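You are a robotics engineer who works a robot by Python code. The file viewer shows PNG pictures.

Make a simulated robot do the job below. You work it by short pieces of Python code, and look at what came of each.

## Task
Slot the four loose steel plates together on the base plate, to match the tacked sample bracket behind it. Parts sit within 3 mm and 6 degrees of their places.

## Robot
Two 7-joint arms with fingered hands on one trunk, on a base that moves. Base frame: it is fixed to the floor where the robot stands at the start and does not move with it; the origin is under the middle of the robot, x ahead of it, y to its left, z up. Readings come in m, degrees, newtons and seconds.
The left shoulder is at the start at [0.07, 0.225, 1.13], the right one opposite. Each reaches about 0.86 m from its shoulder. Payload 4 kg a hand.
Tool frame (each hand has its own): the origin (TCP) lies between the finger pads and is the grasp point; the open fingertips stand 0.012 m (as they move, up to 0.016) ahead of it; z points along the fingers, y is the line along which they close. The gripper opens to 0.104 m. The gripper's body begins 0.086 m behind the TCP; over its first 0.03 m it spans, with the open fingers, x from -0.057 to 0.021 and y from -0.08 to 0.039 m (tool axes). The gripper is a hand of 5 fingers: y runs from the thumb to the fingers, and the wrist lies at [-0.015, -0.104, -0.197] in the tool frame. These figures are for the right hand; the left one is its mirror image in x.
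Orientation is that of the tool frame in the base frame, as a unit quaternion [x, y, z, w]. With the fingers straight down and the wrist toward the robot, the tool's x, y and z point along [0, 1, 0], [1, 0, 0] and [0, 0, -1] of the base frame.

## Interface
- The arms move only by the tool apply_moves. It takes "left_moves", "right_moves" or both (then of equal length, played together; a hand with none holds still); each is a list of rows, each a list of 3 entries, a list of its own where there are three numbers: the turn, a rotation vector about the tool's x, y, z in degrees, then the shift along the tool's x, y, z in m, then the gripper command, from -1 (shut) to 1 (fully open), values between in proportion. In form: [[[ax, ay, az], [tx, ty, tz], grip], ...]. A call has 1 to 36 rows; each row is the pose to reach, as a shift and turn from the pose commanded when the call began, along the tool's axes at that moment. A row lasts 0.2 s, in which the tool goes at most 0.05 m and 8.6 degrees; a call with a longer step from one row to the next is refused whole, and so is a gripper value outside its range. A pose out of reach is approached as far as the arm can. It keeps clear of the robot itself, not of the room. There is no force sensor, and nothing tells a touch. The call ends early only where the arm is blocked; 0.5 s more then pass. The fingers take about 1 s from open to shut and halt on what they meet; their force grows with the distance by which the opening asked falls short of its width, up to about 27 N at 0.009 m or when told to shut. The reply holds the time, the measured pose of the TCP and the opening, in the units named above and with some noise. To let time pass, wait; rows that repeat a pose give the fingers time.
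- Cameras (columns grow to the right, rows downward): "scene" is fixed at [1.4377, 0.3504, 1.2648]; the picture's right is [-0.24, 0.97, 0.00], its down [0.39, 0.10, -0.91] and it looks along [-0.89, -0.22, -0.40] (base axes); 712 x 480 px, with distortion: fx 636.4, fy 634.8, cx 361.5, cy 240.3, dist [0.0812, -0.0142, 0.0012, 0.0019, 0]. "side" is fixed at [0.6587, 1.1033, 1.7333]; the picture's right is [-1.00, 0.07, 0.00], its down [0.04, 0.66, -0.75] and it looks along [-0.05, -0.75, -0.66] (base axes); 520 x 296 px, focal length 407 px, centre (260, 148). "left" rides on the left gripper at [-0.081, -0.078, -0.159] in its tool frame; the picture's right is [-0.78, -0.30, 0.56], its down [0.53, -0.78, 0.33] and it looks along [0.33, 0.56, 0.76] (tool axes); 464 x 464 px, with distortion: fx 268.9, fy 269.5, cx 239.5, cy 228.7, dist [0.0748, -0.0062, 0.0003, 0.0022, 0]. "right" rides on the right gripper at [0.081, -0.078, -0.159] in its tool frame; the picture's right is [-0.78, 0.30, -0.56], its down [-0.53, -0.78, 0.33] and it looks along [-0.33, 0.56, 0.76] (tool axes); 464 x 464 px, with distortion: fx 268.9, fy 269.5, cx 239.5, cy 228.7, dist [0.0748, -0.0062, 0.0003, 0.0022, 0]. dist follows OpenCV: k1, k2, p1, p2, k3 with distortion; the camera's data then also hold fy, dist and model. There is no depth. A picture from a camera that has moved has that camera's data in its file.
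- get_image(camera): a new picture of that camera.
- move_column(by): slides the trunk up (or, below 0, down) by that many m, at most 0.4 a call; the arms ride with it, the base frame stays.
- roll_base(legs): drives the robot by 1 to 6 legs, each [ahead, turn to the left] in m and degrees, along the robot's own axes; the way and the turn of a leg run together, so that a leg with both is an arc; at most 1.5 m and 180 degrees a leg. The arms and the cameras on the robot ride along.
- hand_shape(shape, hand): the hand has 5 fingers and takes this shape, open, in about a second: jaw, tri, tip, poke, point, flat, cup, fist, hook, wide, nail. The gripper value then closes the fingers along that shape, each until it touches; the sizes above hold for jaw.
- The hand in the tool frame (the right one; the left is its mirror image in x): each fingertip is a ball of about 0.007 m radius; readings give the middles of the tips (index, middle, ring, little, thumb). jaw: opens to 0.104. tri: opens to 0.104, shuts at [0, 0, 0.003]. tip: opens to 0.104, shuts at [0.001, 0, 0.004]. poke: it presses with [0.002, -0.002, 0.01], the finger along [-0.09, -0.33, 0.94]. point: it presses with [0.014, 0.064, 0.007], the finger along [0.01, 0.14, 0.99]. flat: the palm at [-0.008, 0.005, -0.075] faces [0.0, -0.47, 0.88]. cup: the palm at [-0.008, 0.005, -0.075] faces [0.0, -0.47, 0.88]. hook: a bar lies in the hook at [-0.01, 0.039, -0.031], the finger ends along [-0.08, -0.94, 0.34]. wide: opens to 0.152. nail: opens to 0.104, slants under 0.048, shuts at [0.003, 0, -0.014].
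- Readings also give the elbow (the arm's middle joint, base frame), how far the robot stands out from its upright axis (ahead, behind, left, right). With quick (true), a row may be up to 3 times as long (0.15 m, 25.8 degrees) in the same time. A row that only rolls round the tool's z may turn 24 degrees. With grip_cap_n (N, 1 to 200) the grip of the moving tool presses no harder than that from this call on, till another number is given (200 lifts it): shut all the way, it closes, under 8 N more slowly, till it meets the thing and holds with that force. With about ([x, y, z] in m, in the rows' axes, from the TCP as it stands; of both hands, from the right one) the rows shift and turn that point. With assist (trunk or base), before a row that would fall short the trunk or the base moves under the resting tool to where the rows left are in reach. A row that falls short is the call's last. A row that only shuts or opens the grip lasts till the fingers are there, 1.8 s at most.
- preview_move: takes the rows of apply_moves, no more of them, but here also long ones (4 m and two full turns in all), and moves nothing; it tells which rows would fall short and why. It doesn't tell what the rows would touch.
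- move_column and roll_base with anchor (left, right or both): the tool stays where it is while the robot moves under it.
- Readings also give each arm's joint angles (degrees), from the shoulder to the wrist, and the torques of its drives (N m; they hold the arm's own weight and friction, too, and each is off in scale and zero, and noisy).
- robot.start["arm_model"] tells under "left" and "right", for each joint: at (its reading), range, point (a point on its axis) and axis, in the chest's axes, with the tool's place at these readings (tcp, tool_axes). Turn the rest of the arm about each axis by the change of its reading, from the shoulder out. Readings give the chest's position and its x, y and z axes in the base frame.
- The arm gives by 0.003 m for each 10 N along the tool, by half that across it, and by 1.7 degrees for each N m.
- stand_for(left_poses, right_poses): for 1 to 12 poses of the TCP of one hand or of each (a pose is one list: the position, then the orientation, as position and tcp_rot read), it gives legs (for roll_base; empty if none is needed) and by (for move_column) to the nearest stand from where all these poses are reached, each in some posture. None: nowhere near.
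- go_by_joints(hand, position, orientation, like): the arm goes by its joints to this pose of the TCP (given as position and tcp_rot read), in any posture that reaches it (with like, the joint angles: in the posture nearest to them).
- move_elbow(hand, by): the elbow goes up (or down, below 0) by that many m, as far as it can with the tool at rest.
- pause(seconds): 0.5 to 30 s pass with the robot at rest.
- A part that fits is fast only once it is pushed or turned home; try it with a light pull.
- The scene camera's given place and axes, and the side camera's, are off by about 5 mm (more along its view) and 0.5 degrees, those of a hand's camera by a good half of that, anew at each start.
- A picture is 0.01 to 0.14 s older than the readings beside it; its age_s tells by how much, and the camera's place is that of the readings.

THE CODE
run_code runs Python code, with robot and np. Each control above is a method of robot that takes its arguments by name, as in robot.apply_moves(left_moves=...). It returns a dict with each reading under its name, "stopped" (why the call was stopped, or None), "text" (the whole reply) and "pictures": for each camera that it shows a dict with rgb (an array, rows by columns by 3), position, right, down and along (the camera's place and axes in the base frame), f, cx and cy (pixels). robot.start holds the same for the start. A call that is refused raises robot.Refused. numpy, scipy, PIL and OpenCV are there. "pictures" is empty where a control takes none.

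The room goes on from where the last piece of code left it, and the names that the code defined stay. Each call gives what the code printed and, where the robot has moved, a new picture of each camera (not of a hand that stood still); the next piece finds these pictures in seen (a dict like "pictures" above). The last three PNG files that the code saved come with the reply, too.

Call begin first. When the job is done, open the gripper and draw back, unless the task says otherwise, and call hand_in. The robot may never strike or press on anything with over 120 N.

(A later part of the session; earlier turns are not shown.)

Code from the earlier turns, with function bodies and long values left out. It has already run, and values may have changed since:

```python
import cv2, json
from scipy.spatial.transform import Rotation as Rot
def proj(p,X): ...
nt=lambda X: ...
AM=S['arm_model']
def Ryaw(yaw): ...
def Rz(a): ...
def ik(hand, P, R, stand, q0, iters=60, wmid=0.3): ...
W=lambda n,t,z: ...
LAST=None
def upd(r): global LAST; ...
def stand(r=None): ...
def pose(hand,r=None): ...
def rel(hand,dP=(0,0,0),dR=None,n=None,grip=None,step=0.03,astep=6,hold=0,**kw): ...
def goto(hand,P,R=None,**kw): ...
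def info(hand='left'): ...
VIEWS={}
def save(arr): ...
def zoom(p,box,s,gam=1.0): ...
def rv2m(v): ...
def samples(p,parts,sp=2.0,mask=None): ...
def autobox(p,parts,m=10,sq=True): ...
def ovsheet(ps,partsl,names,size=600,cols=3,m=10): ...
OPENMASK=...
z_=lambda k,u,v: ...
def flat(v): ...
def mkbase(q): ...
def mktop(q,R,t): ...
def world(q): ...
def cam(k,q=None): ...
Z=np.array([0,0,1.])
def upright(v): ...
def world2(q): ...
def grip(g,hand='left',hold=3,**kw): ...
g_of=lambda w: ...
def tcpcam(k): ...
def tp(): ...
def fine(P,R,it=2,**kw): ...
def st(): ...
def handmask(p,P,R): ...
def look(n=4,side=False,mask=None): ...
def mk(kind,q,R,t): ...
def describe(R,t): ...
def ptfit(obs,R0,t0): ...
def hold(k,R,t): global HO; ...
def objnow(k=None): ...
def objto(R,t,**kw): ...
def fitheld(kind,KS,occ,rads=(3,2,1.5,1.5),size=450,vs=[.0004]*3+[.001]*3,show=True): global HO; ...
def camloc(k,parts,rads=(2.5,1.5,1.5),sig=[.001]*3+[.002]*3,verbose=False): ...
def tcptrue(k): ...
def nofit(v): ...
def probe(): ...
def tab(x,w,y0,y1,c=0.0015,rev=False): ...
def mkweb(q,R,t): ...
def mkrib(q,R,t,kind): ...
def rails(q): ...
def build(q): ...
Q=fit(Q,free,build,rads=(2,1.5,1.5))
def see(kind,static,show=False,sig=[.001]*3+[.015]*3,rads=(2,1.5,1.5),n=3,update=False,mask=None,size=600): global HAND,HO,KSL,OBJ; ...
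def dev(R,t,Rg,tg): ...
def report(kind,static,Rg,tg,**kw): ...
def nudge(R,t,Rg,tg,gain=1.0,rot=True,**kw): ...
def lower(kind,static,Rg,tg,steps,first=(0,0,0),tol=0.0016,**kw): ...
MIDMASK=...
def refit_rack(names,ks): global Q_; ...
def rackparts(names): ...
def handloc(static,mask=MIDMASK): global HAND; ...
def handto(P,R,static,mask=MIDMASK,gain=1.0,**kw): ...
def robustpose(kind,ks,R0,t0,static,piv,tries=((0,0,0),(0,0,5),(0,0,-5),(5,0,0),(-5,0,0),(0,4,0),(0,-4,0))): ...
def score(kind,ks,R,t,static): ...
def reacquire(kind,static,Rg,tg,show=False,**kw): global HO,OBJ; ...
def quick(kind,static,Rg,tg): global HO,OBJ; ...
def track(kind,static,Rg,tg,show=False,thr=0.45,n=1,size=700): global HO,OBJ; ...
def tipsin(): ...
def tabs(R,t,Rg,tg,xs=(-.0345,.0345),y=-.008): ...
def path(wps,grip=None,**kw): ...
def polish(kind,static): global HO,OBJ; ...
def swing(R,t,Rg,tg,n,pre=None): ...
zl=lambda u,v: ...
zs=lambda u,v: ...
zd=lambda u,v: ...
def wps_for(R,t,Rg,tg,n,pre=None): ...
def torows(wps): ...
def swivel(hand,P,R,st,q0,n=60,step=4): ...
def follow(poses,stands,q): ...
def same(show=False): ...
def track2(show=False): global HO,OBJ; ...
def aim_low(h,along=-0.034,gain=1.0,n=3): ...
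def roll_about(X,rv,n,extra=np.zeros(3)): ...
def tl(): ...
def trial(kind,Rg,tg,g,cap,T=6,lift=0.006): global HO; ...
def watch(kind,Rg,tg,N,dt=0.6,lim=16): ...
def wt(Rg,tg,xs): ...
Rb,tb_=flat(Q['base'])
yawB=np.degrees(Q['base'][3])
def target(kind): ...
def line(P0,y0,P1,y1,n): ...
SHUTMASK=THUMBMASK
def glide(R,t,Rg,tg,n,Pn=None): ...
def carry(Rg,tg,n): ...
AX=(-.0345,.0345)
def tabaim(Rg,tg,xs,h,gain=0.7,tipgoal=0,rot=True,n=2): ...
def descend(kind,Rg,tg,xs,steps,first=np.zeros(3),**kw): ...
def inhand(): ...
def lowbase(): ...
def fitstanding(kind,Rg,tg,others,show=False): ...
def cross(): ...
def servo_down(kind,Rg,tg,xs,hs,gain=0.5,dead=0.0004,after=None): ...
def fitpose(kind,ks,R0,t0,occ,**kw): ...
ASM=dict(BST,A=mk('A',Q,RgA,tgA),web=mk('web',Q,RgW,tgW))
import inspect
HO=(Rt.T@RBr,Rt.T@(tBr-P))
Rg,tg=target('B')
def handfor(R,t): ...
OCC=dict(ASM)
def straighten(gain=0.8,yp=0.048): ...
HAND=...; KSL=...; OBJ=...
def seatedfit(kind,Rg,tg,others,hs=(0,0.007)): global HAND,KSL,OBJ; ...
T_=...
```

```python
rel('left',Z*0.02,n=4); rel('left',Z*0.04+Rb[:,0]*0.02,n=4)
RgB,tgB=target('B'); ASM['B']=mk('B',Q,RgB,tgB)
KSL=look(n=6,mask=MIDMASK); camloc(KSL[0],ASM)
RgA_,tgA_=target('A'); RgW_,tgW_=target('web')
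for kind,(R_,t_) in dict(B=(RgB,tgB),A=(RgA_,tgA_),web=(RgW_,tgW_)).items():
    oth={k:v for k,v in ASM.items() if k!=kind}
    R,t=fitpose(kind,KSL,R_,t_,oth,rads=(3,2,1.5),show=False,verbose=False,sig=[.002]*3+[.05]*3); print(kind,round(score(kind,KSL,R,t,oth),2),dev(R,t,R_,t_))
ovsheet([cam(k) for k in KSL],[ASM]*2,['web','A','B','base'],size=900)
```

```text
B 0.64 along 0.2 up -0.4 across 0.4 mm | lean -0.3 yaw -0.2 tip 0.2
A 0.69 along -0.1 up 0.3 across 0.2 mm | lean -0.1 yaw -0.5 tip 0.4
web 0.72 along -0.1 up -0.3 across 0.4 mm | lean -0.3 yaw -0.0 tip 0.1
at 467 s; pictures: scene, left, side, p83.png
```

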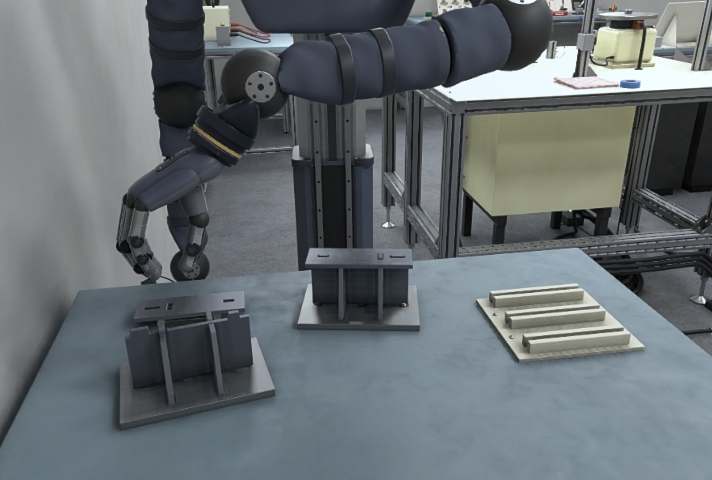

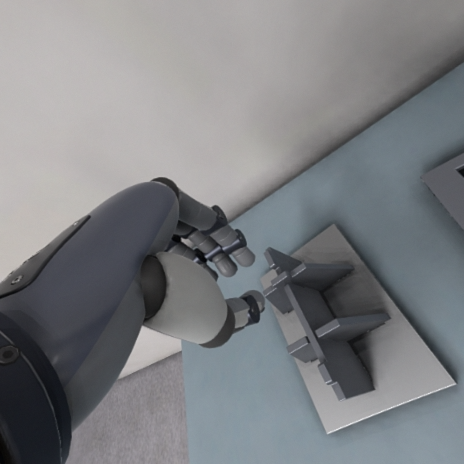

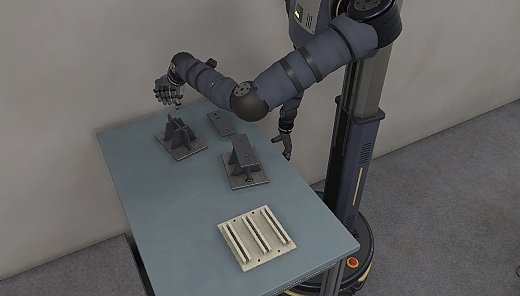

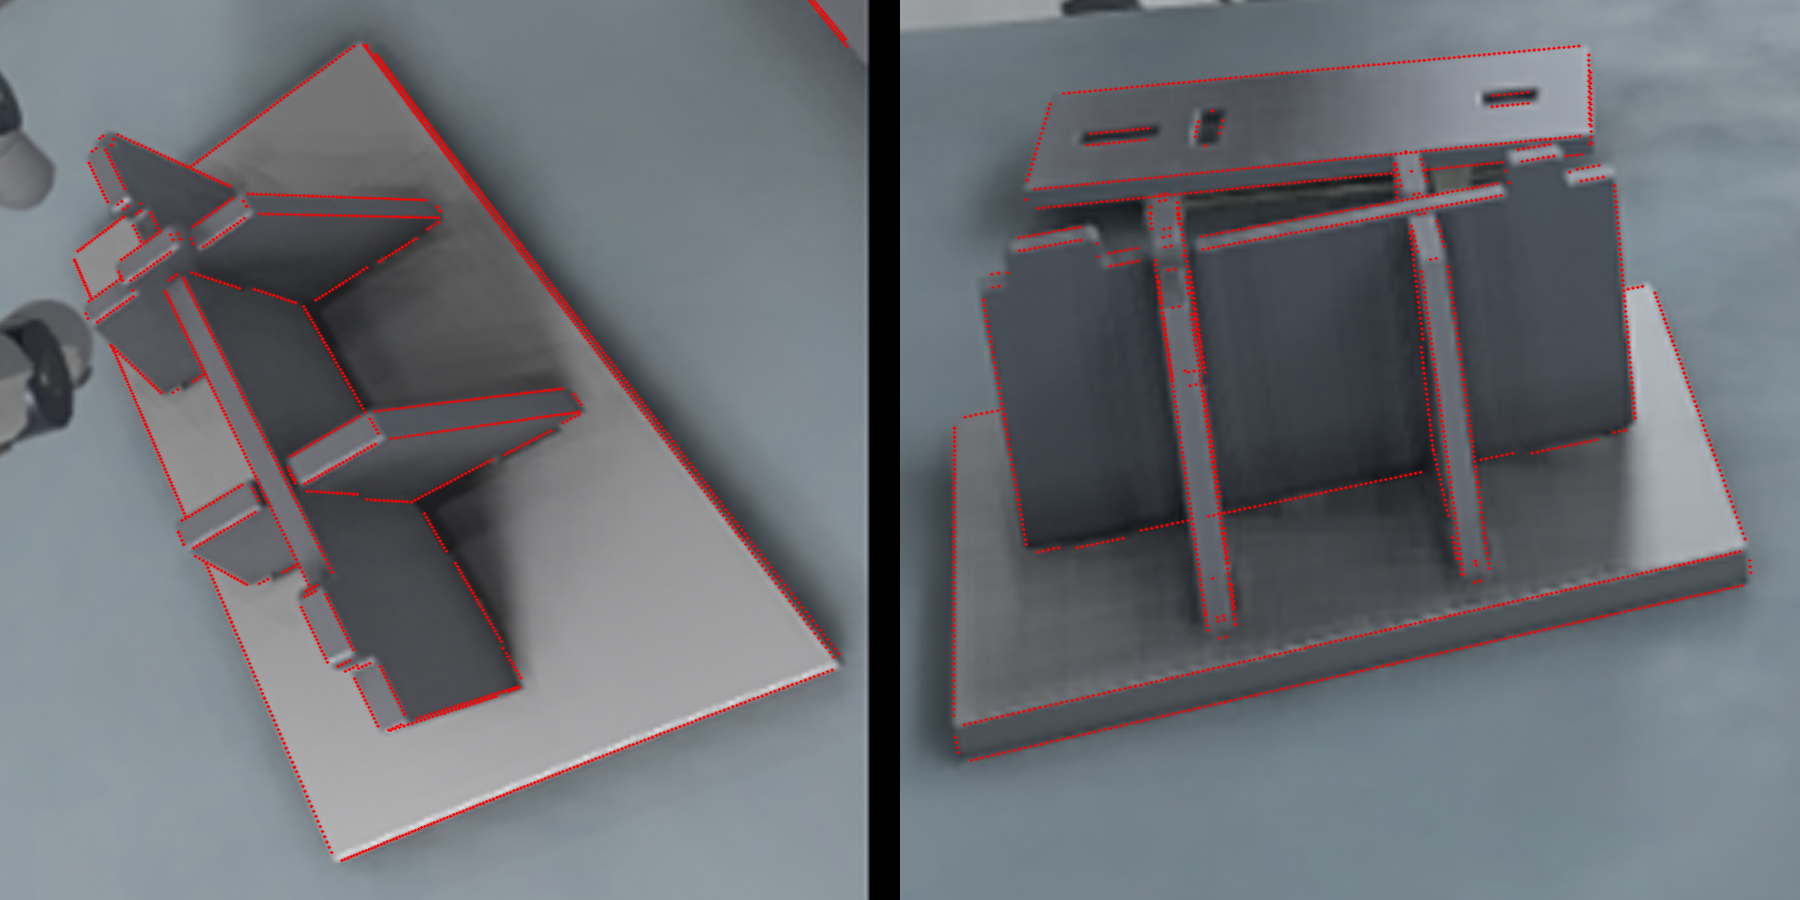

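```python
RT0,tT0=flat(Q['top']); yT=np.degrees(Q['top'][3])-270
RgT=Rz(yawB+180); tgT=tb_+Z*(0.0706+0.0059)
print(nt(tT0),nt(tgT),yT,yawB-90)
st=stand()
for hd in (-14,-8,-2,4,10,17.6):
    s=(st[0],st[1],hd,st[3]); out=[]
    for P_,y_ in ((tT0,yT),(tT0+Z*0.11,yT),(tgT+Z*0.04,yawB-90),(tgT,yawB-90)):
        q_,err,mg,el=ik('left',P_,Ryaw(y_),s,[35,30,-60,100,30,-60,70],iters=60,wmid=0.1); out.append((q_.round(0).astype(int).tolist(),round(mg),round(err,3)))
    print(hd); [print('    ',o) for o in out]
print(AM['left']['range'])
```

```text
[ 0.6185 -0.378   0.8195] [ 0.7834 -0.3631  0.8859] 24.412119193927197 33.666236004394705
-14
     ([9, -1, -59, 86, -30, -96, 95], 19, np.float64(0.0))
     ([5, -8, -52, 103, -40, -108, 76], 7, np.float64(0.0))
     ([32, 14, -57, 95, -3, -108, 96], 7, np.float64(0.0))
     ([28, 12, -55, 89, -7, -102, 96], 13, np.float64(0.0))
-8
     ([12, -5, -64, 81, -28, -94, 95], 18, np.float64(0.0))
     ([11, -8, -59, 99, -34, -109, 80], 6, np.float64(0.0))
     ([35, 8, -61, 89, -3, -106, 94], 9, np.float64(0.0))
     ([31, 7, -60, 84, -7, -99, 94], 16, np.float64(0.0))
-2
     ([14, -8, -69, 77, -26, -93, 94], 15, np.float64(0.0))
     ([15, -10, -65, 95, -29, -108, 81], 7, np.float64(0.0))
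     ([38, 2, -65, 84, -2, -103, 94], 12, np.float64(0.0))
     ([35, 1, -64, 78, -6, -97, 94], 18, np.float64(0.0))
4
     ([16, -12, -73, 73, -25, -91, 93], 11, np.float64(0.0))
     ([18, -13, -70, 91, -26, -107, 82], 8, np.float64(0.0))
     ([41, -3, -70, 78, 0, -100, 93], 15, np.float64(0.0))
     ([38, -5, -69, 72, -4, -94, 94], 18, np.float64(0.0))
10
     ([17, -15, -77, 68, -24, -88, 92], 8, np.float64(0.0))
     ([19, -16, -74, 86, -23, -105, 83], 7, np.float64(0.0))
     ([43, -10, -74, 71, 2, -96, 93], 13, np.float64(0.0))
     ([40, -11, -74, 65, -2, -90, 93], 12, np.float64(0.0))
17.6
     ([16, -20, -80, 63, -25, -84, 90], 3, np.float64(0.0))
     ([20, -20, -79, 82, -22, -102, 81], 3, np.float64(0.0))
     ([45, -18, -79, 63, 4, -91, 92], 5, np.float64(0.0))
     ([42, -19, -79, 56, 0, -85, 92], 4, np.float64(0.0))
[[-66.0, 170.0], [-23.0, 147.0], [-147.0, 147.0], [2.0, 144.0], [-164.0, 164.0], [-115.0, 115.0], [-172.0, 172.0]]
at 467 s; pictures: none, as the robot has not moved
```

```python
for dz in (0.05,0.09):
  for hd in (-10,-4,2):
    s=(st[0],st[1],hd,st[3]+dz); out=[]
    for P_,y_ in ((tT0,yT),(tT0+Z*0.11,yT),(tgT+Z*0.04,yawB-90),(tgT,yawB-90)):
        q_,err,mg,el=ik('left',P_,Ryaw(y_),s,[35,30,-60,100,30,-60,70],iters=60,wmid=0.1); out.append((q_.round(0).astype(int).tolist(),round(mg),round(float(err),3)))
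    print(dz,hd); [print('    ',o) for o in out]
info(); print(LAST['right_position'],nt(np.array(LAST['right_position'])),LAST['trunk travel left (down, up)'])
```

```text
0.05 -10
     ([12, -4, -65, 72, -27, -88, 101], 19, 0.0)
     ([10, -5, -60, 93, -31, -103, 87], 12, 0.0)
     ([30, 8, -58, 84, -8, -99, 95], 16, 0.0)
     ([28, 7, -58, 77, -10, -92, 97], 23, 0.0)
0.05 -4
     ([14, -8, -69, 68, -26, -86, 100], 15, 0.0)
     ([13, -7, -65, 89, -29, -102, 87], 13, 0.0)
     ([33, 3, -63, 78, -7, -96, 94], 19, 0.0)
     ([31, 1, -63, 71, -9, -90, 96], 24, 0.0)
0.05 2
     ([16, -12, -73, 63, -25, -83, 99], 11, 0.0)
     ([16, -10, -70, 85, -26, -100, 87], 13, 0.0)
     ([36, -3, -68, 72, -5, -93, 94], 20, 0.0)
     ([34, -5, -68, 64, -7, -87, 96], 18, 0.0)
0.09 -10
     ([13, -6, -66, 62, -27, -81, 106], 17, 0.0)
     ([11, -4, -62, 87, -29, -98, 92], 17, 0.0)
     ([28, 7, -58, 77, -10, -92, 97], 23, 0.0)
     ([27, 5, -58, 69, -12, -85, 99], 28, 0.0)
0.09 -4
     ([15, -10, -70, 57, -26, -78, 105], 13, 0.0)
     ([13, -7, -66, 82, -27, -96, 92], 16, 0.0)
     ([31, 1, -63, 71, -9, -90, 96], 24, 0.0)
     ([30, -1, -63, 62, -11, -83, 98], 22, 0.0)
0.09 2
     ([16, -15, -74, 51, -26, -76, 104], 8, 0.0)
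     ([15, -10, -71, 78, -26, -94, 91], 13, 0.0)
     ([34, -5, -68, 64, -7, -87, 96], 18, 0.0)
     ([33, -7, -68, 55, -9, -79, 98], 16, 0.0)
left p [ 0.8641 -0.0217  0.9593] nt [ 0.778  -0.3767] yaw -60.3 z [ 0.11   0.021 -0.994] q [61.5, 0.8, -88.5, 75.5, 57.2, -44.8, -1.9] elb [0.7  0.03 1.19] w 0.0189
[0.5169, -0.232, 0.5217] [ 0.3749 -0.4248  0.5217] [-0.844, 0.096]
at 467 s; pictures: none, as the robot has not moved
```

```python
r=upd(robot.move_column(by=0.08)); print(r['stopped']); info()
r=upd(robot.roll_base(legs=[[0,-25.5]],anchor='left')); print(r['stopped']); info(); print(stand(), nt(np.array(LAST['right_position'])))
```

```text
None
left p [ 0.8661 -0.0213  1.0367] nt [ 0.7799 -0.3772] yaw -60.3 z [ 0.108  0.021 -0.994] q [61.8, 0.7, -88.7, 75.4, 57.5, -44.8, -1.9] elb [0.71 0.04 1.27] w 0.0189
None
left p [ 0.865  -0.0237  1.0384] nt [ 0.778  -0.3789] yaw -60.3 z [ 0.102  0.021 -0.995] q [56.1, 34.2, -81.9, 101.1, 42.5, -48.4, 20.0] elb [0.79 0.04 1.27] w 0.0189
(0.3503, 0.0104, -7.9, 1.4287) [ 0.2416 -0.4192  0.6024]
at 473 s; pictures: scene, right, left, side
```

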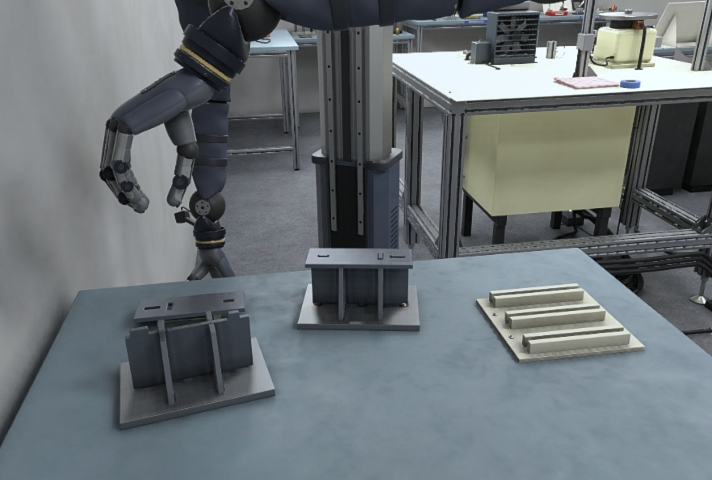

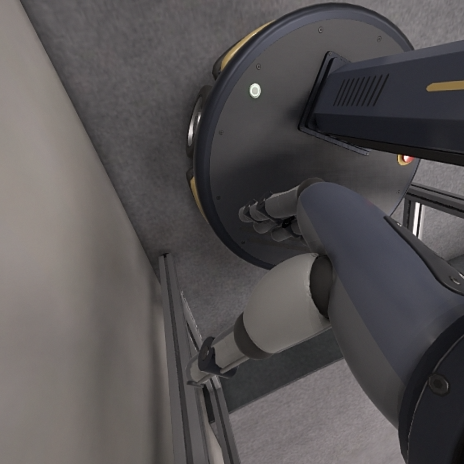

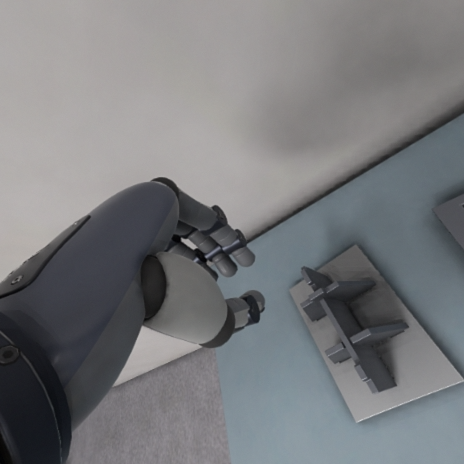

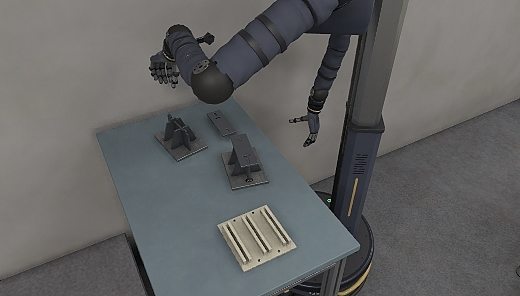

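```python
P,R=pose('left')
Pm=W(0.72,-0.36,0.97)
for o in follow(line(P,-60,Pm,yT,6)+line(Pm,yT,tT0+Z*0.08,yT,3),[stand()]*9,np.array(LAST['left_joint angles'])): print(o)
goto('left',Pm,Ryaw(yT),step=0.02,grip=g_of(0.078)); info()
ksA=look(n=5,mask=OPENMASK)
goto('left',tT0+Z*0.075,Ryaw(yT),step=0.02); info()
ksB=look(n=5,mask=OPENMASK)
```

```text
(array([ 51.,  33., -78., 103.,  36., -55.,  36.]), 41, np.float64(0.0))
(array([ 46.,  30., -76., 105.,  23., -65.,  53.]), 39, np.float64(0.0))
(array([ 41.,  26., -75., 105.,  13., -75.,  66.]), 39, np.float64(0.0))
(array([ 37.,  21., -73., 103.,   6., -86.,  77.]), 29, np.float64(0.0))
(array([ 34.,  16., -72., 100.,   0., -95.,  87.]), 20, np.float64(0.0))
(array([  31.,   10.,  -69.,   95.,   -5., -102.,   96.]), 13, np.float64(0.0))
(array([  27.,    7.,  -72.,   92.,   -9., -102.,   98.]), 13, np.float64(0.0))
(array([  24.,    4.,  -73.,   88.,  -13., -100.,  101.]), 15, np.float64(0.0))
(array([ 20.,  -0., -75.,  83., -16., -99., 103.]), 16, np.float64(0.0))
left p [ 0.8049 -0.0324  0.9708] nt [ 0.7196 -0.362 ] yaw 24.3 z [ 0.002  0.003 -1.   ] q [30.2, 9.3, -68.5, 93.9, -5.8, -102.0, 95.0] elb [ 0.67 -0.04  1.15] w 0.0771
left p [ 0.7201 -0.0863  0.8932] nt [ 0.6201 -0.3761] yaw 24.2 z [ 0.003  0.001 -1.   ] q [22.6, -0.1, -77.6, 81.3, -13.4, -97.9, 106.0] elb [ 0.6  -0.06  1.12] w 0.0771
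at 479 s; pictures: scene, left, side
```

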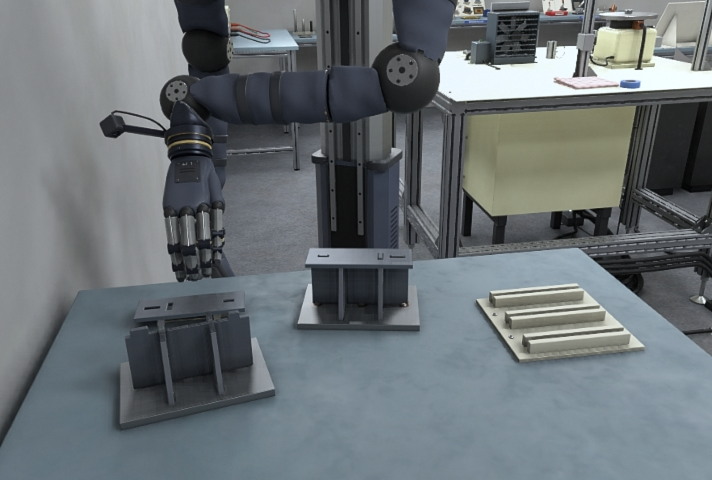

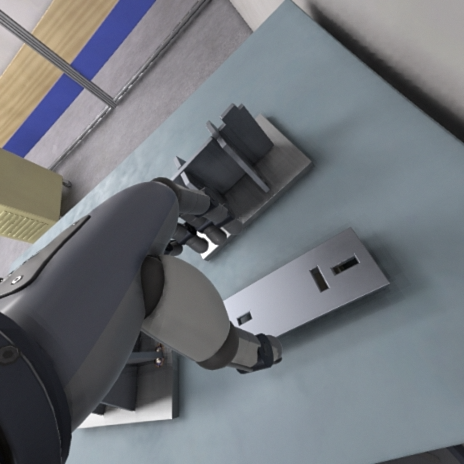

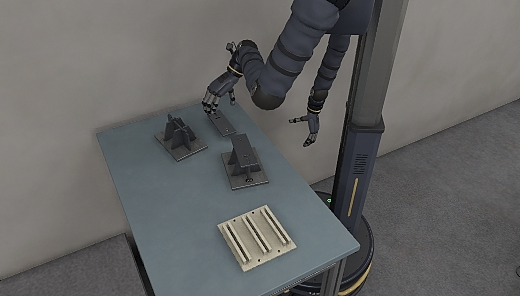

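```python
print(type(OPENMASK),np.array(OPENMASK).shape); print(np.array(OPENMASK).tolist()); print(np.array(MIDMASK).tolist()); print(np.array(SHUTMASK).tolist())
im=np.ascontiguousarray(np.clip(zoom(VIEWS[ksB[0]],(0,0,464,464),2,0.8),0,255).astype('uint8'))
for m,c in ((OPENMASK,(255,0,0)),(MIDMASK,(0,255,0)),(SHUTMASK,(0,0,255))):
    cv2.polylines(im,[(np.array(m)*2).astype(np.int32)],True,c,1)
im2=np.ascontiguousarray(np.clip(zoom(VIEWS[ksA[0]],(0,0,464,464),2,0.8),0,255).astype('uint8'))
save(np.hstack([im,im2]))
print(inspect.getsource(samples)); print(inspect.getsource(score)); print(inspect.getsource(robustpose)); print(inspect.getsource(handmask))
```

```text
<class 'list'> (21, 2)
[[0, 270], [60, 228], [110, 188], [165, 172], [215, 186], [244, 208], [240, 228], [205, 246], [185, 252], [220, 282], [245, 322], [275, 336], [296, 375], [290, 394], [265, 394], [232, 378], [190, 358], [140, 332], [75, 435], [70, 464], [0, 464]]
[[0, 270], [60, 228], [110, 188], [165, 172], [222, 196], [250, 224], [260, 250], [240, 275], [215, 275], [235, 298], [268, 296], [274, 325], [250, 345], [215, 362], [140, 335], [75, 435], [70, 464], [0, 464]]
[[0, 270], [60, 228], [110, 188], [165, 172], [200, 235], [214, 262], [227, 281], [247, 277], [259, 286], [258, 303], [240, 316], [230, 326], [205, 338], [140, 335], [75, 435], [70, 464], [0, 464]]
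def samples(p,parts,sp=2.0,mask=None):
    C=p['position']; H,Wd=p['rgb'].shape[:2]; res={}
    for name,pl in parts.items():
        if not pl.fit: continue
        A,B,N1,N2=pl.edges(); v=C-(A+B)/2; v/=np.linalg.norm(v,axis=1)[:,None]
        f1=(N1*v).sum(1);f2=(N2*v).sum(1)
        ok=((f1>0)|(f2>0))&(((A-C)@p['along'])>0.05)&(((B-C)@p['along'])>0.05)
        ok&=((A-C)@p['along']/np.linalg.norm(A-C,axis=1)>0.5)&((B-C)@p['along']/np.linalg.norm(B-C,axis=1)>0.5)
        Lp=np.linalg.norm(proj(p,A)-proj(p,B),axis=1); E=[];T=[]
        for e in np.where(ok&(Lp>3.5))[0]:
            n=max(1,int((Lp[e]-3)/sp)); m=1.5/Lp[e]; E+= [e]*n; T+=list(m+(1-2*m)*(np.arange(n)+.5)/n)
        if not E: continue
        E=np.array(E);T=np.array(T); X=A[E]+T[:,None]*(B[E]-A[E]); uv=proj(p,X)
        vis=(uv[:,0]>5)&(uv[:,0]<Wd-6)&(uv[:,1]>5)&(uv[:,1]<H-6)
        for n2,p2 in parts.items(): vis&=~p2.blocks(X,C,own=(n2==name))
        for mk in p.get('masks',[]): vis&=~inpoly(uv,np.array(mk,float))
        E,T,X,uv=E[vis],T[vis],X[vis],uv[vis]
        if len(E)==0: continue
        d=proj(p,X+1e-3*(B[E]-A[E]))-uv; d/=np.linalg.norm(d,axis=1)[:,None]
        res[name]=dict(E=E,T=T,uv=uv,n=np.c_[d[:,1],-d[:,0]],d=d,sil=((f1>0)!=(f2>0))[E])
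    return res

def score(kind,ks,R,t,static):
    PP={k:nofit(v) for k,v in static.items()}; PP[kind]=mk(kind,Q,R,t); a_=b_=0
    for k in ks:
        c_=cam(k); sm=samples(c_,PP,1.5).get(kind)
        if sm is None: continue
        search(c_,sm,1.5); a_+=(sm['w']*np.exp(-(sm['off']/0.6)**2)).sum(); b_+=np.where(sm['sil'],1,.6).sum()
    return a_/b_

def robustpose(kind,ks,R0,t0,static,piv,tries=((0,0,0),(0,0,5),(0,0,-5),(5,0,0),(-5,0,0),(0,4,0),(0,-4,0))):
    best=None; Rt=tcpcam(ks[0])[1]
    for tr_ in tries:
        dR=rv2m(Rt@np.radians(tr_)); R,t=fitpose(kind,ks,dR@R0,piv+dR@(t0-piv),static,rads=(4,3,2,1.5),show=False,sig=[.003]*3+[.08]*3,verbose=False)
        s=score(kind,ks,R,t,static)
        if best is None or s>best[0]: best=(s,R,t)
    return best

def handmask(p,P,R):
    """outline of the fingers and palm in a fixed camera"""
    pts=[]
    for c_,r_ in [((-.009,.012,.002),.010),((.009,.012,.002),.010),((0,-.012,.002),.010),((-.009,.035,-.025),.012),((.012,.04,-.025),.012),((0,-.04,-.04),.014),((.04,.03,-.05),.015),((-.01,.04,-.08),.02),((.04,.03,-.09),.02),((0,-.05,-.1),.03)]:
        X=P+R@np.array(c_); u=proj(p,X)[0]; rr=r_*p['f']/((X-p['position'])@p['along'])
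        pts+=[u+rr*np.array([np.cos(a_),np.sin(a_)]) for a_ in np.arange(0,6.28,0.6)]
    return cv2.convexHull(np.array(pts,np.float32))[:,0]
at 479 s; pictures: p84.png
```

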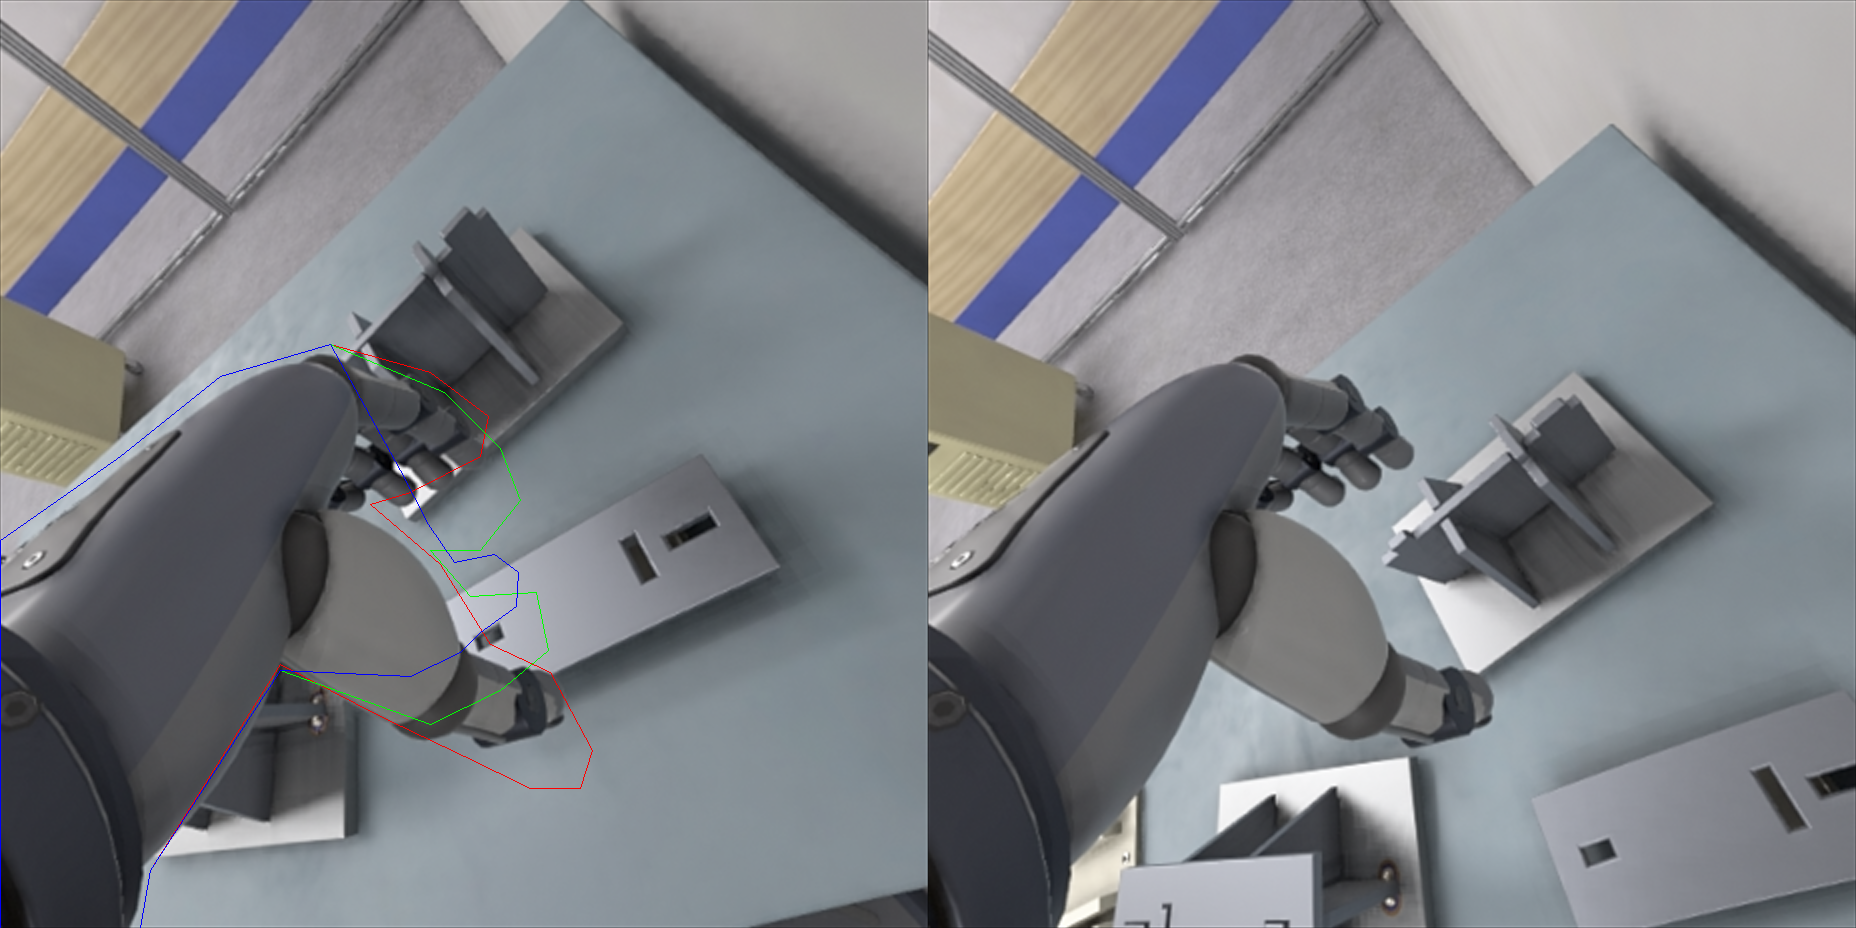

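```python
WIDEMASK=[[0,270],[60,228],[110,188],[165,172],[215,186],[244,212],[254,240],[240,262],[215,268],[203,264],[224,285],[238,310],[268,312],[284,335],[286,362],[265,378],[235,378],[200,373],[140,335],[75,435],[70,464],[0,464]]
ASM4={k:v for k,v in ASM.items() if k!='top'}
for k in (ksA[0],ksB[0]):
    VIEWS[k]['masks']=[WIDEMASK]; print(camloc(k,ASM)*1000)
def devT(R,t,Rg,tg): return 'long %.1f cross %.1f up %.1f mm | roll %.1f pitch %.1f yaw %.1f'%(*(Rg.T@(t-tg)*1000),*Rot.from_matrix(Rg.T@R).as_rotvec(degrees=True))
R,t=fitpose('top',[ksA[0],ksB[0],ksB[1]],RT0,tT0,ASM4,rads=(3,2,1.5,1.5),show=True,size=650)
print(devT(R,t,RT0,tT0)); RT1,tT1=R,t
# slots of the plate at the goal against the tabs, in base u
d=Q['td']; print('slots u',[round(float((tgT+RgT@np.array([x,0,0])-tb_)@Rb[:,0]*1000),1) for x in (d[3],d[5],d[7])],'len',d[4],d[6],d[8],'w',d[2]); print('tabs',Q['wd'][1:5],Q['bd'][4],Q['ribd'][5])
```

```text
[ 0.3867  0.38   -0.4632 -1.6749  0.6756 -0.7461]
[-0.7785 -0.6665  0.4655  1.589  -0.6453  0.9169]
n 943 wrms 0.29 inl 0.84
sd [0.1 0.1 0.1 3.6 5.1 1.2]
long 0.0 cross 0.0 up 0.2 mm | roll -0.2 pitch 0.0 yaw 0.0
slots u [52.5, -54.0, -29.8] len 0.01562044911617912 0.02057732507664452 0.020169676270688396 w 0.0064946250045916755
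tabs [-0.0543  0.0189  0.0526  0.014 ] -0.030031759429739905 0.018564044202241954
at 479 s; pictures: p85.png
```

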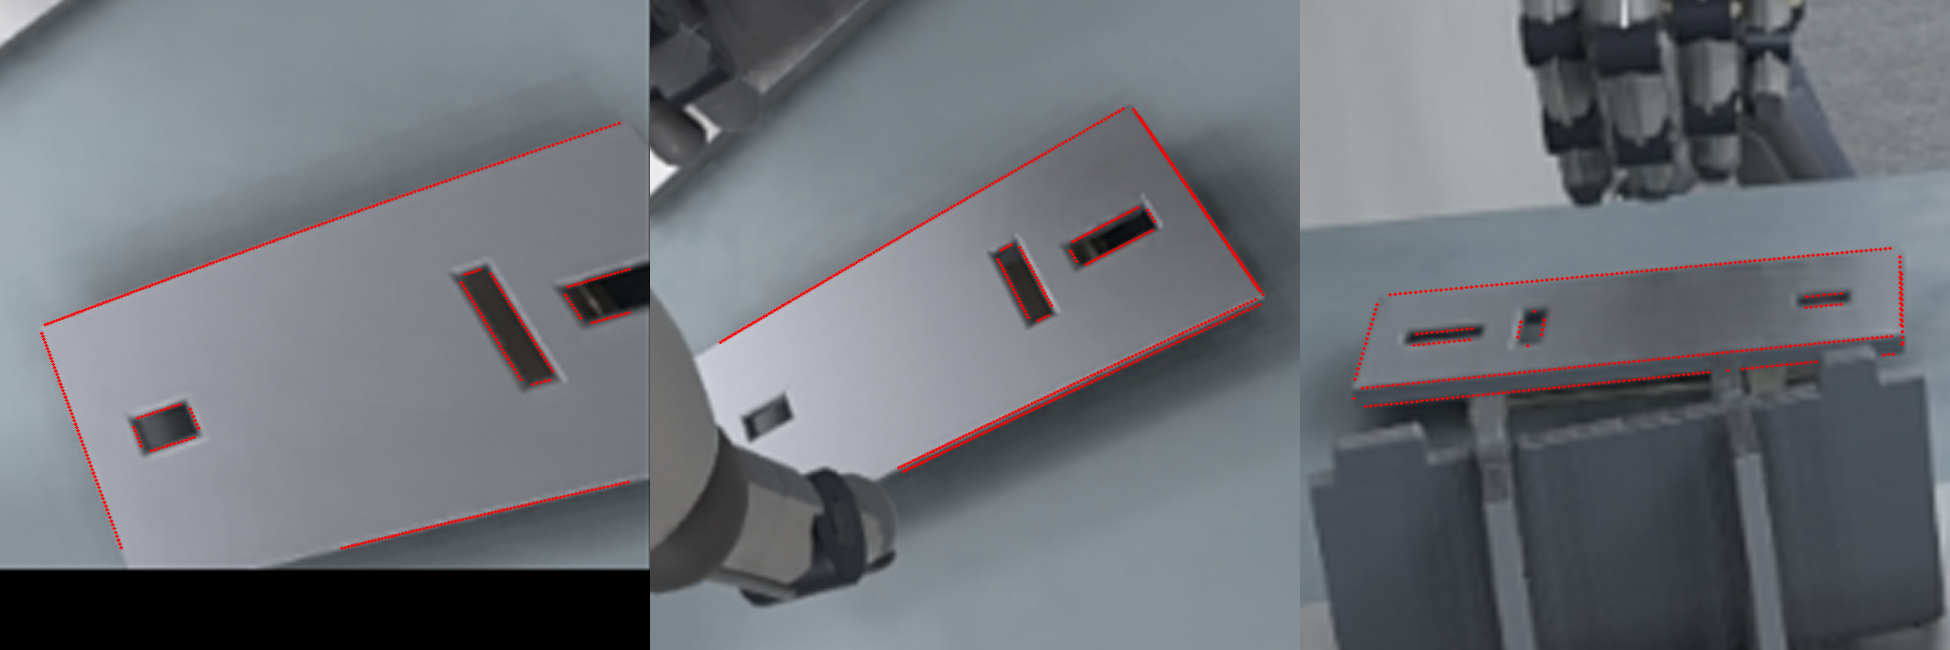

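```python
for w in (0.052,0.044,0.074):
    grip(g_of(w),hold=1); print(w,LAST['left_grip_width'],(np.array(LAST['left_fingertips'])*1000).round(1).tolist())
```

```text
0.052 0.052 [[-4.9, 32.4, 4.5], [10.5, 34.0, 3.9], [27.2, 34.1, 0.2], [42.1, 35.7, -12.6], [0.4, -34.3, 2.7]]
0.044 0.0441 [[-5.9, 29.6, 3.9], [10.9, 29.7, 4.1], [26.9, 29.7, 0.3], [42.0, 32.4, -13.6], [0.2, -28.7, 3.3]]
0.074 0.0732 [[-6.6, 44.6, 4.6], [10.7, 44.3, 3.8], [27.5, 44.4, -0.3], [42.4, 44.6, -13.4], [-0.2, -45.5, 2.5]]
at 482 s; pictures: scene, left, side
```

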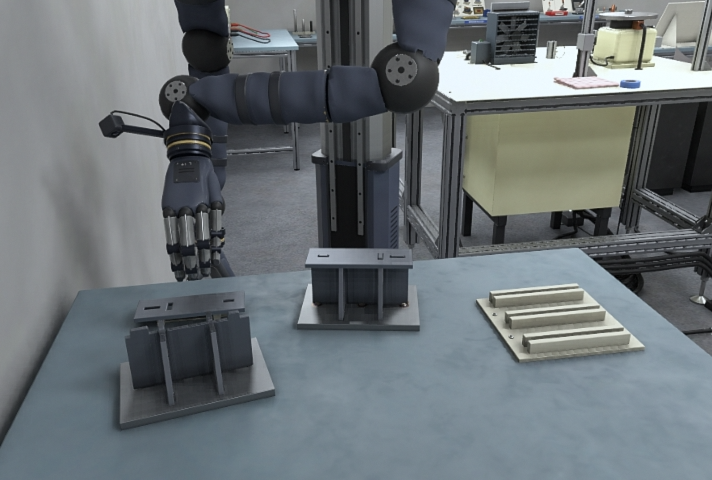

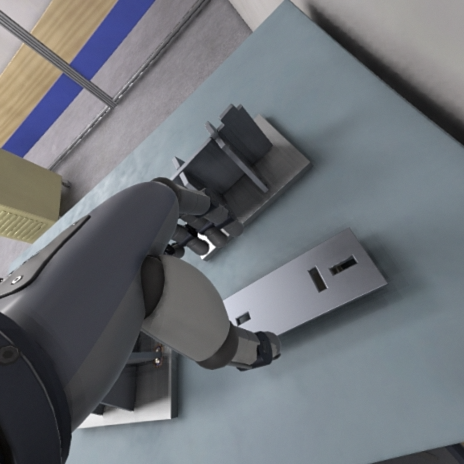

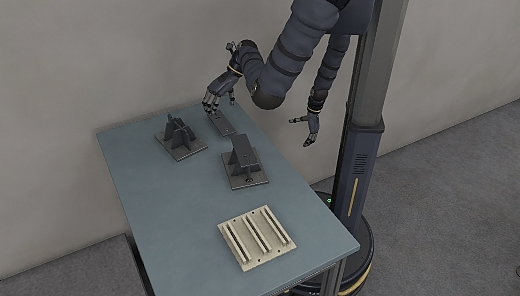

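```python
ASM['top']=mk('top',Q,RT0,tT0)
RhT=Ryaw(yT)@rv2m(np.radians([0,-5,0])); PgT=tT0+Z*(-0.00295+0.0026)
tips_=np.array([[-5.5,34,4.3],[10.7,34,4],[27.2,34,.2],[42,36,-13],[.2,-34,2.8]])/1000
print(((tips_@RhT.T+PgT-tT0)@RT0*1000).round(1))
handloc(ASM,WIDEMASK)
handto(PgT+Z*0.03,RhT,ASM,mask=WIDEMASK,gain=0.9,step=0.012)
handto(PgT+Z*0.012,RhT,ASM,mask=WIDEMASK,gain=0.7,step=0.008)
handto(PgT+Z*0.003,RhT,ASM,mask=WIDEMASK,gain=0.7,step=0.005)
handto(PgT,RhT,ASM,mask=WIDEMASK,gain=0.7,n=2)
OBJ=(RT0,tT0); tipsin(); info()
```

```text
[[  5.9  34.   -4.2]
 [-10.3  34.   -5.3]
 [-27.1  34.   -2.9]
 [-43.   36.    8.9]
 [  0.  -34.   -3.2]]
hand err (tool axes) mm [ 1.5 -2.1  0.3] deg [ 0.2  0.3 -0.2]
hand err (tool axes) mm [-0.3  1.3 -1.1] deg [ 0.2  0.4 -0.3]
hand err (tool axes) mm [-0.2 -0.2  0.1] deg [-0.2 -0.2  0.3]
hand err (tool axes) mm [ 0.  -0.2 -0.2] deg [-0.1 -0.1  0.3]
tips [[7.1, 44.4, -4.0], [-10.2, 44.2, -4.8], [-27.3, 44.4, -2.2], [-43.3, 44.6, 9.5], [0.2, -45.7, -2.7]] 0.0732
left p [ 0.7208 -0.0902  0.8181] nt [ 0.6192 -0.3799] yaw 24.1 z [ 0.04  -0.081 -0.996] q [19.8, -1.4, -79.6, 67.1, -17.3, -81.6, 115.3] elb [ 0.58 -0.06  1.12] w 0.0732
at 486 s; pictures: scene, left, side
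```

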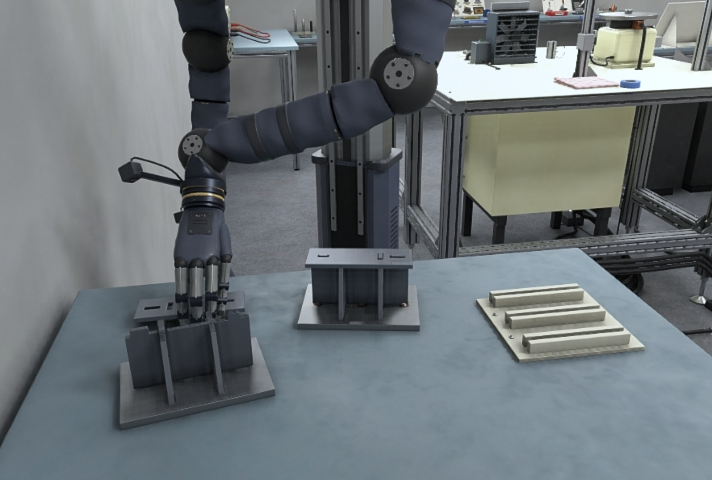

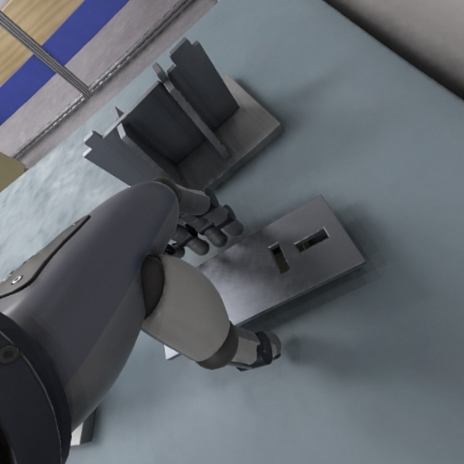

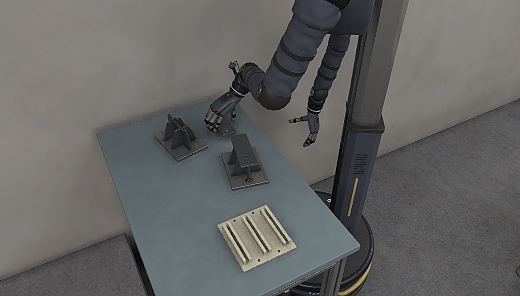

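```python
handmask0=handmask
def handmask(p,P,R):
    pts=[]; T=np.array(LAST['left_fingertips']); L=[]
    for i,x in enumerate(T):
        s=-1 if i==4 else 1; L+=[(x,.010),(x+np.array([0,s*.012,-.025]),.013)]
    L+=[((.04,.03,-.05),.015),((-.01,.04,-.08),.02),((.04,.03,-.09),.02),((0,-.05,-.1),.03)]
    for c_,r_ in L:
        X=P+R@np.array(c_); u=proj(p,X)[0]; rr=r_*p['f']/((X-p['position'])@p['along'])
        pts+=[u+rr*np.array([np.cos(a_),np.sin(a_)]) for a_ in np.arange(0,6.28,0.6)]
    return cv2.convexHull(np.array(pts,np.float32))[:,0]
def trackT(Rg,tg,n=2,show=False,static=None,size=700):
    global HO,OBJ
    static=static or ASM4
    R,t,R0,t0=see('top',static,sig=[.002]*3+[.05]*3,rads=(4,3,2,1.5),n=n,mask=WIDEMASK); s=score('top',KSL,R,t,static)
    if s<0.45:
        s2,R2,t2=robustpose('top',KSL,R0,t0,static,HAND[0],tries=((0,0,0),(0,0,4),(0,0,-4),(4,0,0),(-4,0,0),(0,4,0),(0,-4,0)))
        if s2>s: s,R,t=s2,R2,t2
    OBJ=(R,t); P,Rt=HAND; HO=(Rt.T@R,Rt.T@(t-P))
    print('%.1f sc %.2f'%(LAST['time'],s),devT(R,t,Rg,tg),'| in hand',(HO[1]*1000).round(1),Rot.from_matrix(HO[0]@np.diag([-1,1,-1.])).as_rotvec(degrees=True).round(1))
    if show: ovsheet([cam(k) for k in KSL],[dict({k:nofit(v) for k,v in static.items()},top=mk('top',Q,R,t))]*2,['top'],size=size)
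    return R,t
rel('left',-Z*0.0005,grip=g_of(0.059),n=2,hold=1,grip_cap_n=13)
P,Rt=handloc(ASM,WIDEMASK); tipsin(); HO=(Rt.T@RT0,Rt.T@(tT0-P))
rel('left',grip=g_of(0.050),n=1,hold=1); rel('left',grip=g_of(0.040),n=1,hold=3)
trackT(RT0,tT0,n=3,show=True); tipsin()
```

```text
tips [[7.0, 34.9, -6.3], [-9.6, 36.0, -6.4], [-26.8, 35.5, -3.5], [-42.5, 34.8, 4.9], [-0.7, -39.1, -4.7]] 0.0585
490.9 sc 0.61 long 0.6 cross -0.7 up 1.0 mm | roll 0.3 pitch -0.7 yaw 1.8 | in hand [-0.5  0.6 -2.7] [-0.4  4.4 -1.6]
tips [[7.0, 31.2, -5.8], [-10.6, 30.9, -7.4], [-27.7, 32.8, -5.0], [-42.7, 30.6, 6.8], [-0.4, -31.6, -5.5]] 0.0474
at 491 s; pictures: scene, left, side, p86.png
```

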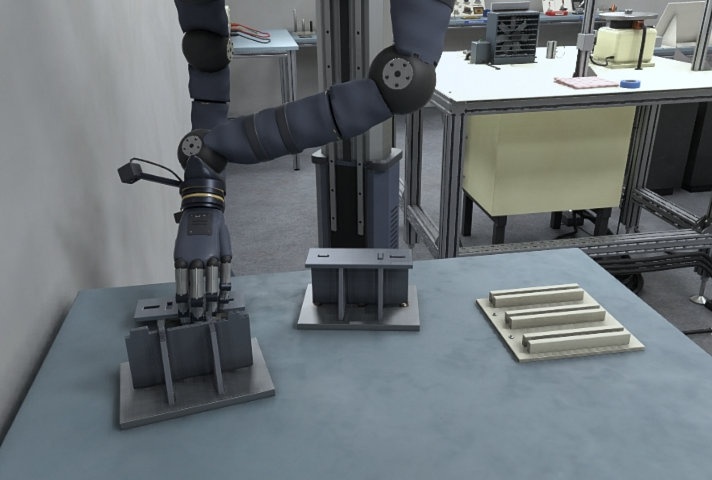

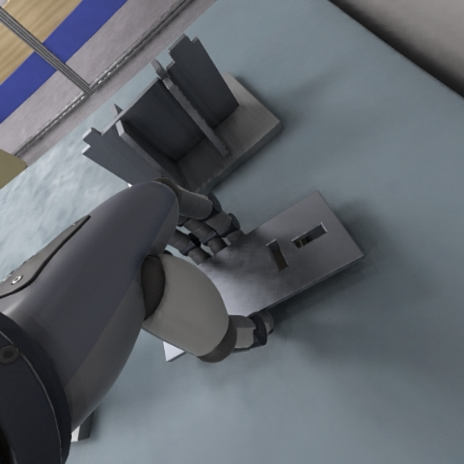

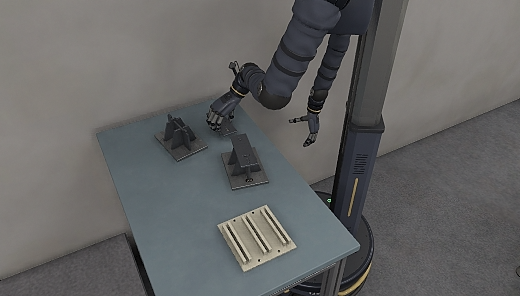

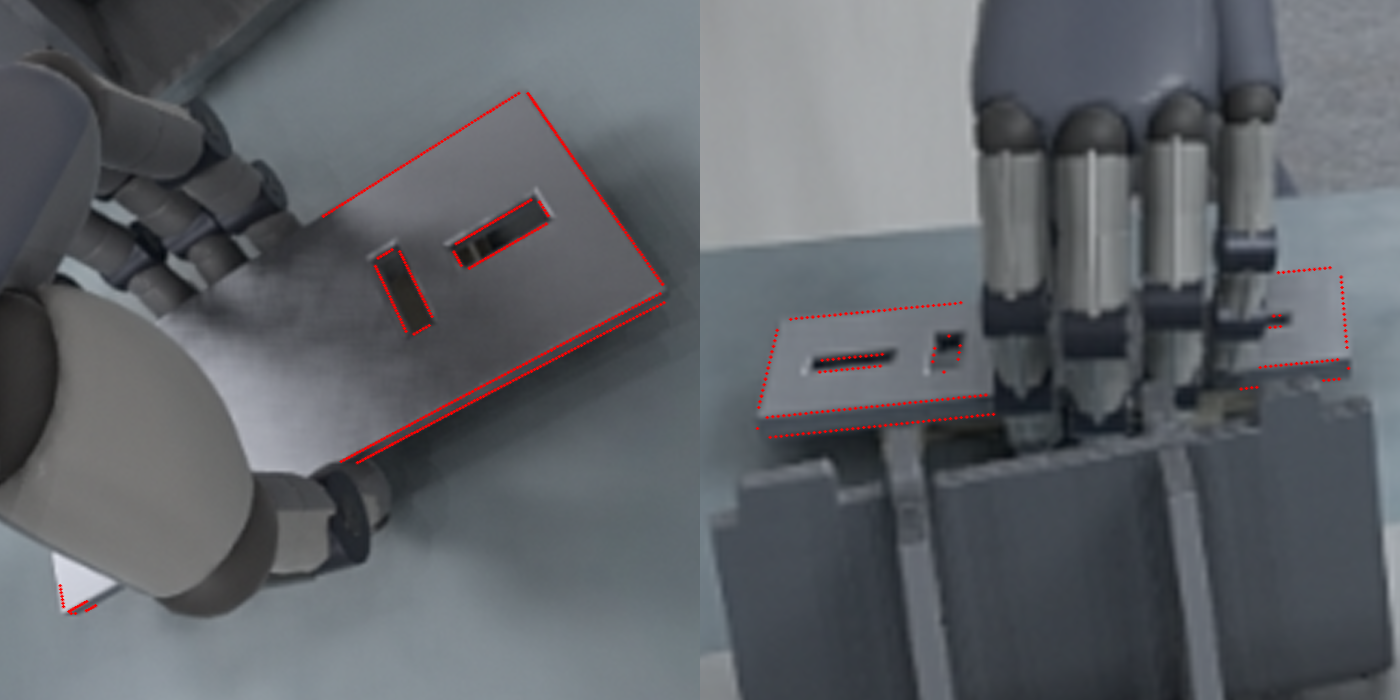

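```python
upd(robot.pause(seconds=0.7)); trackT(RT0,tT0); tipsin()
rel('left',Z*0.005,n=3); trackT(RT0,tT0); tipsin()
for i in range(3):
    upd(robot.pause(seconds=0.8)); trackT(RT0,tT0); tipsin()
```

```text
491.6 sc 0.61 long 0.3 cross -0.4 up 1.1 mm | roll 0.4 pitch -0.7 yaw 1.6 | in hand [-0.3  0.5 -2.7] [-0.4  4.5 -1.4]
tips [[7.0, 31.3, -5.8], [-10.5, 31.0, -7.4], [-27.6, 32.8, -5.0], [-43.7, 29.1, 5.5], [-1.1, -32.1, -5.1]] 0.0471
492.7 sc 0.53 long -0.4 cross 0.2 up 6.5 mm | roll 1.1 pitch -1.8 yaw 1.3 | in hand [-0.1  0.5 -2.6] [-1.1  3.4 -0.9]
tips [[6.9, 31.2, -6.3], [-10.7, 30.8, -7.5], [-27.8, 32.6, -4.8], [-43.6, 28.8, 6.1], [-0.7, -32.1, -4.6]] 0.0472
493.5 sc 0.52 long -0.2 cross 0.4 up 7.4 mm | roll 1.0 pitch -1.7 yaw 1.3 | in hand [-0.1  0.5 -2.8] [-1.   3.5 -1. ]
tips [[6.9, 31.3, -6.4], [-10.7, 30.9, -7.6], [-27.7, 32.6, -5.0], [-43.6, 28.9, 5.8], [-0.8, -32.0, -4.9]] 0.0472
494.3 sc 0.52 long -0.2 cross 0.3 up 7.3 mm | roll 1.0 pitch -1.7 yaw 1.4 | in hand [-0.1  0.5 -2.8] [-1.   3.5 -1. ]
tips [[6.9, 31.3, -6.4], [-10.7, 30.9, -7.6], [-27.7, 32.6, -5.0], [-43.6, 28.9, 5.8], [-0.8, -32.0, -4.9]] 0.0472
495.1 sc 0.52 long -0.2 cross 0.3 up 7.4 mm | roll 1.0 pitch -1.7 yaw 1.4 | in hand [-0.1  0.4 -2.9] [-0.9  3.5 -1. ]
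tips [[6.9, 31.3, -6.4], [-10.7, 30.9, -7.6], [-27.7, 32.7, -5.0], [-43.6, 28.9, 5.8], [-0.8, -32.0, -5.0]] 0.0472
at 495 s; pictures: scene, left, side
```

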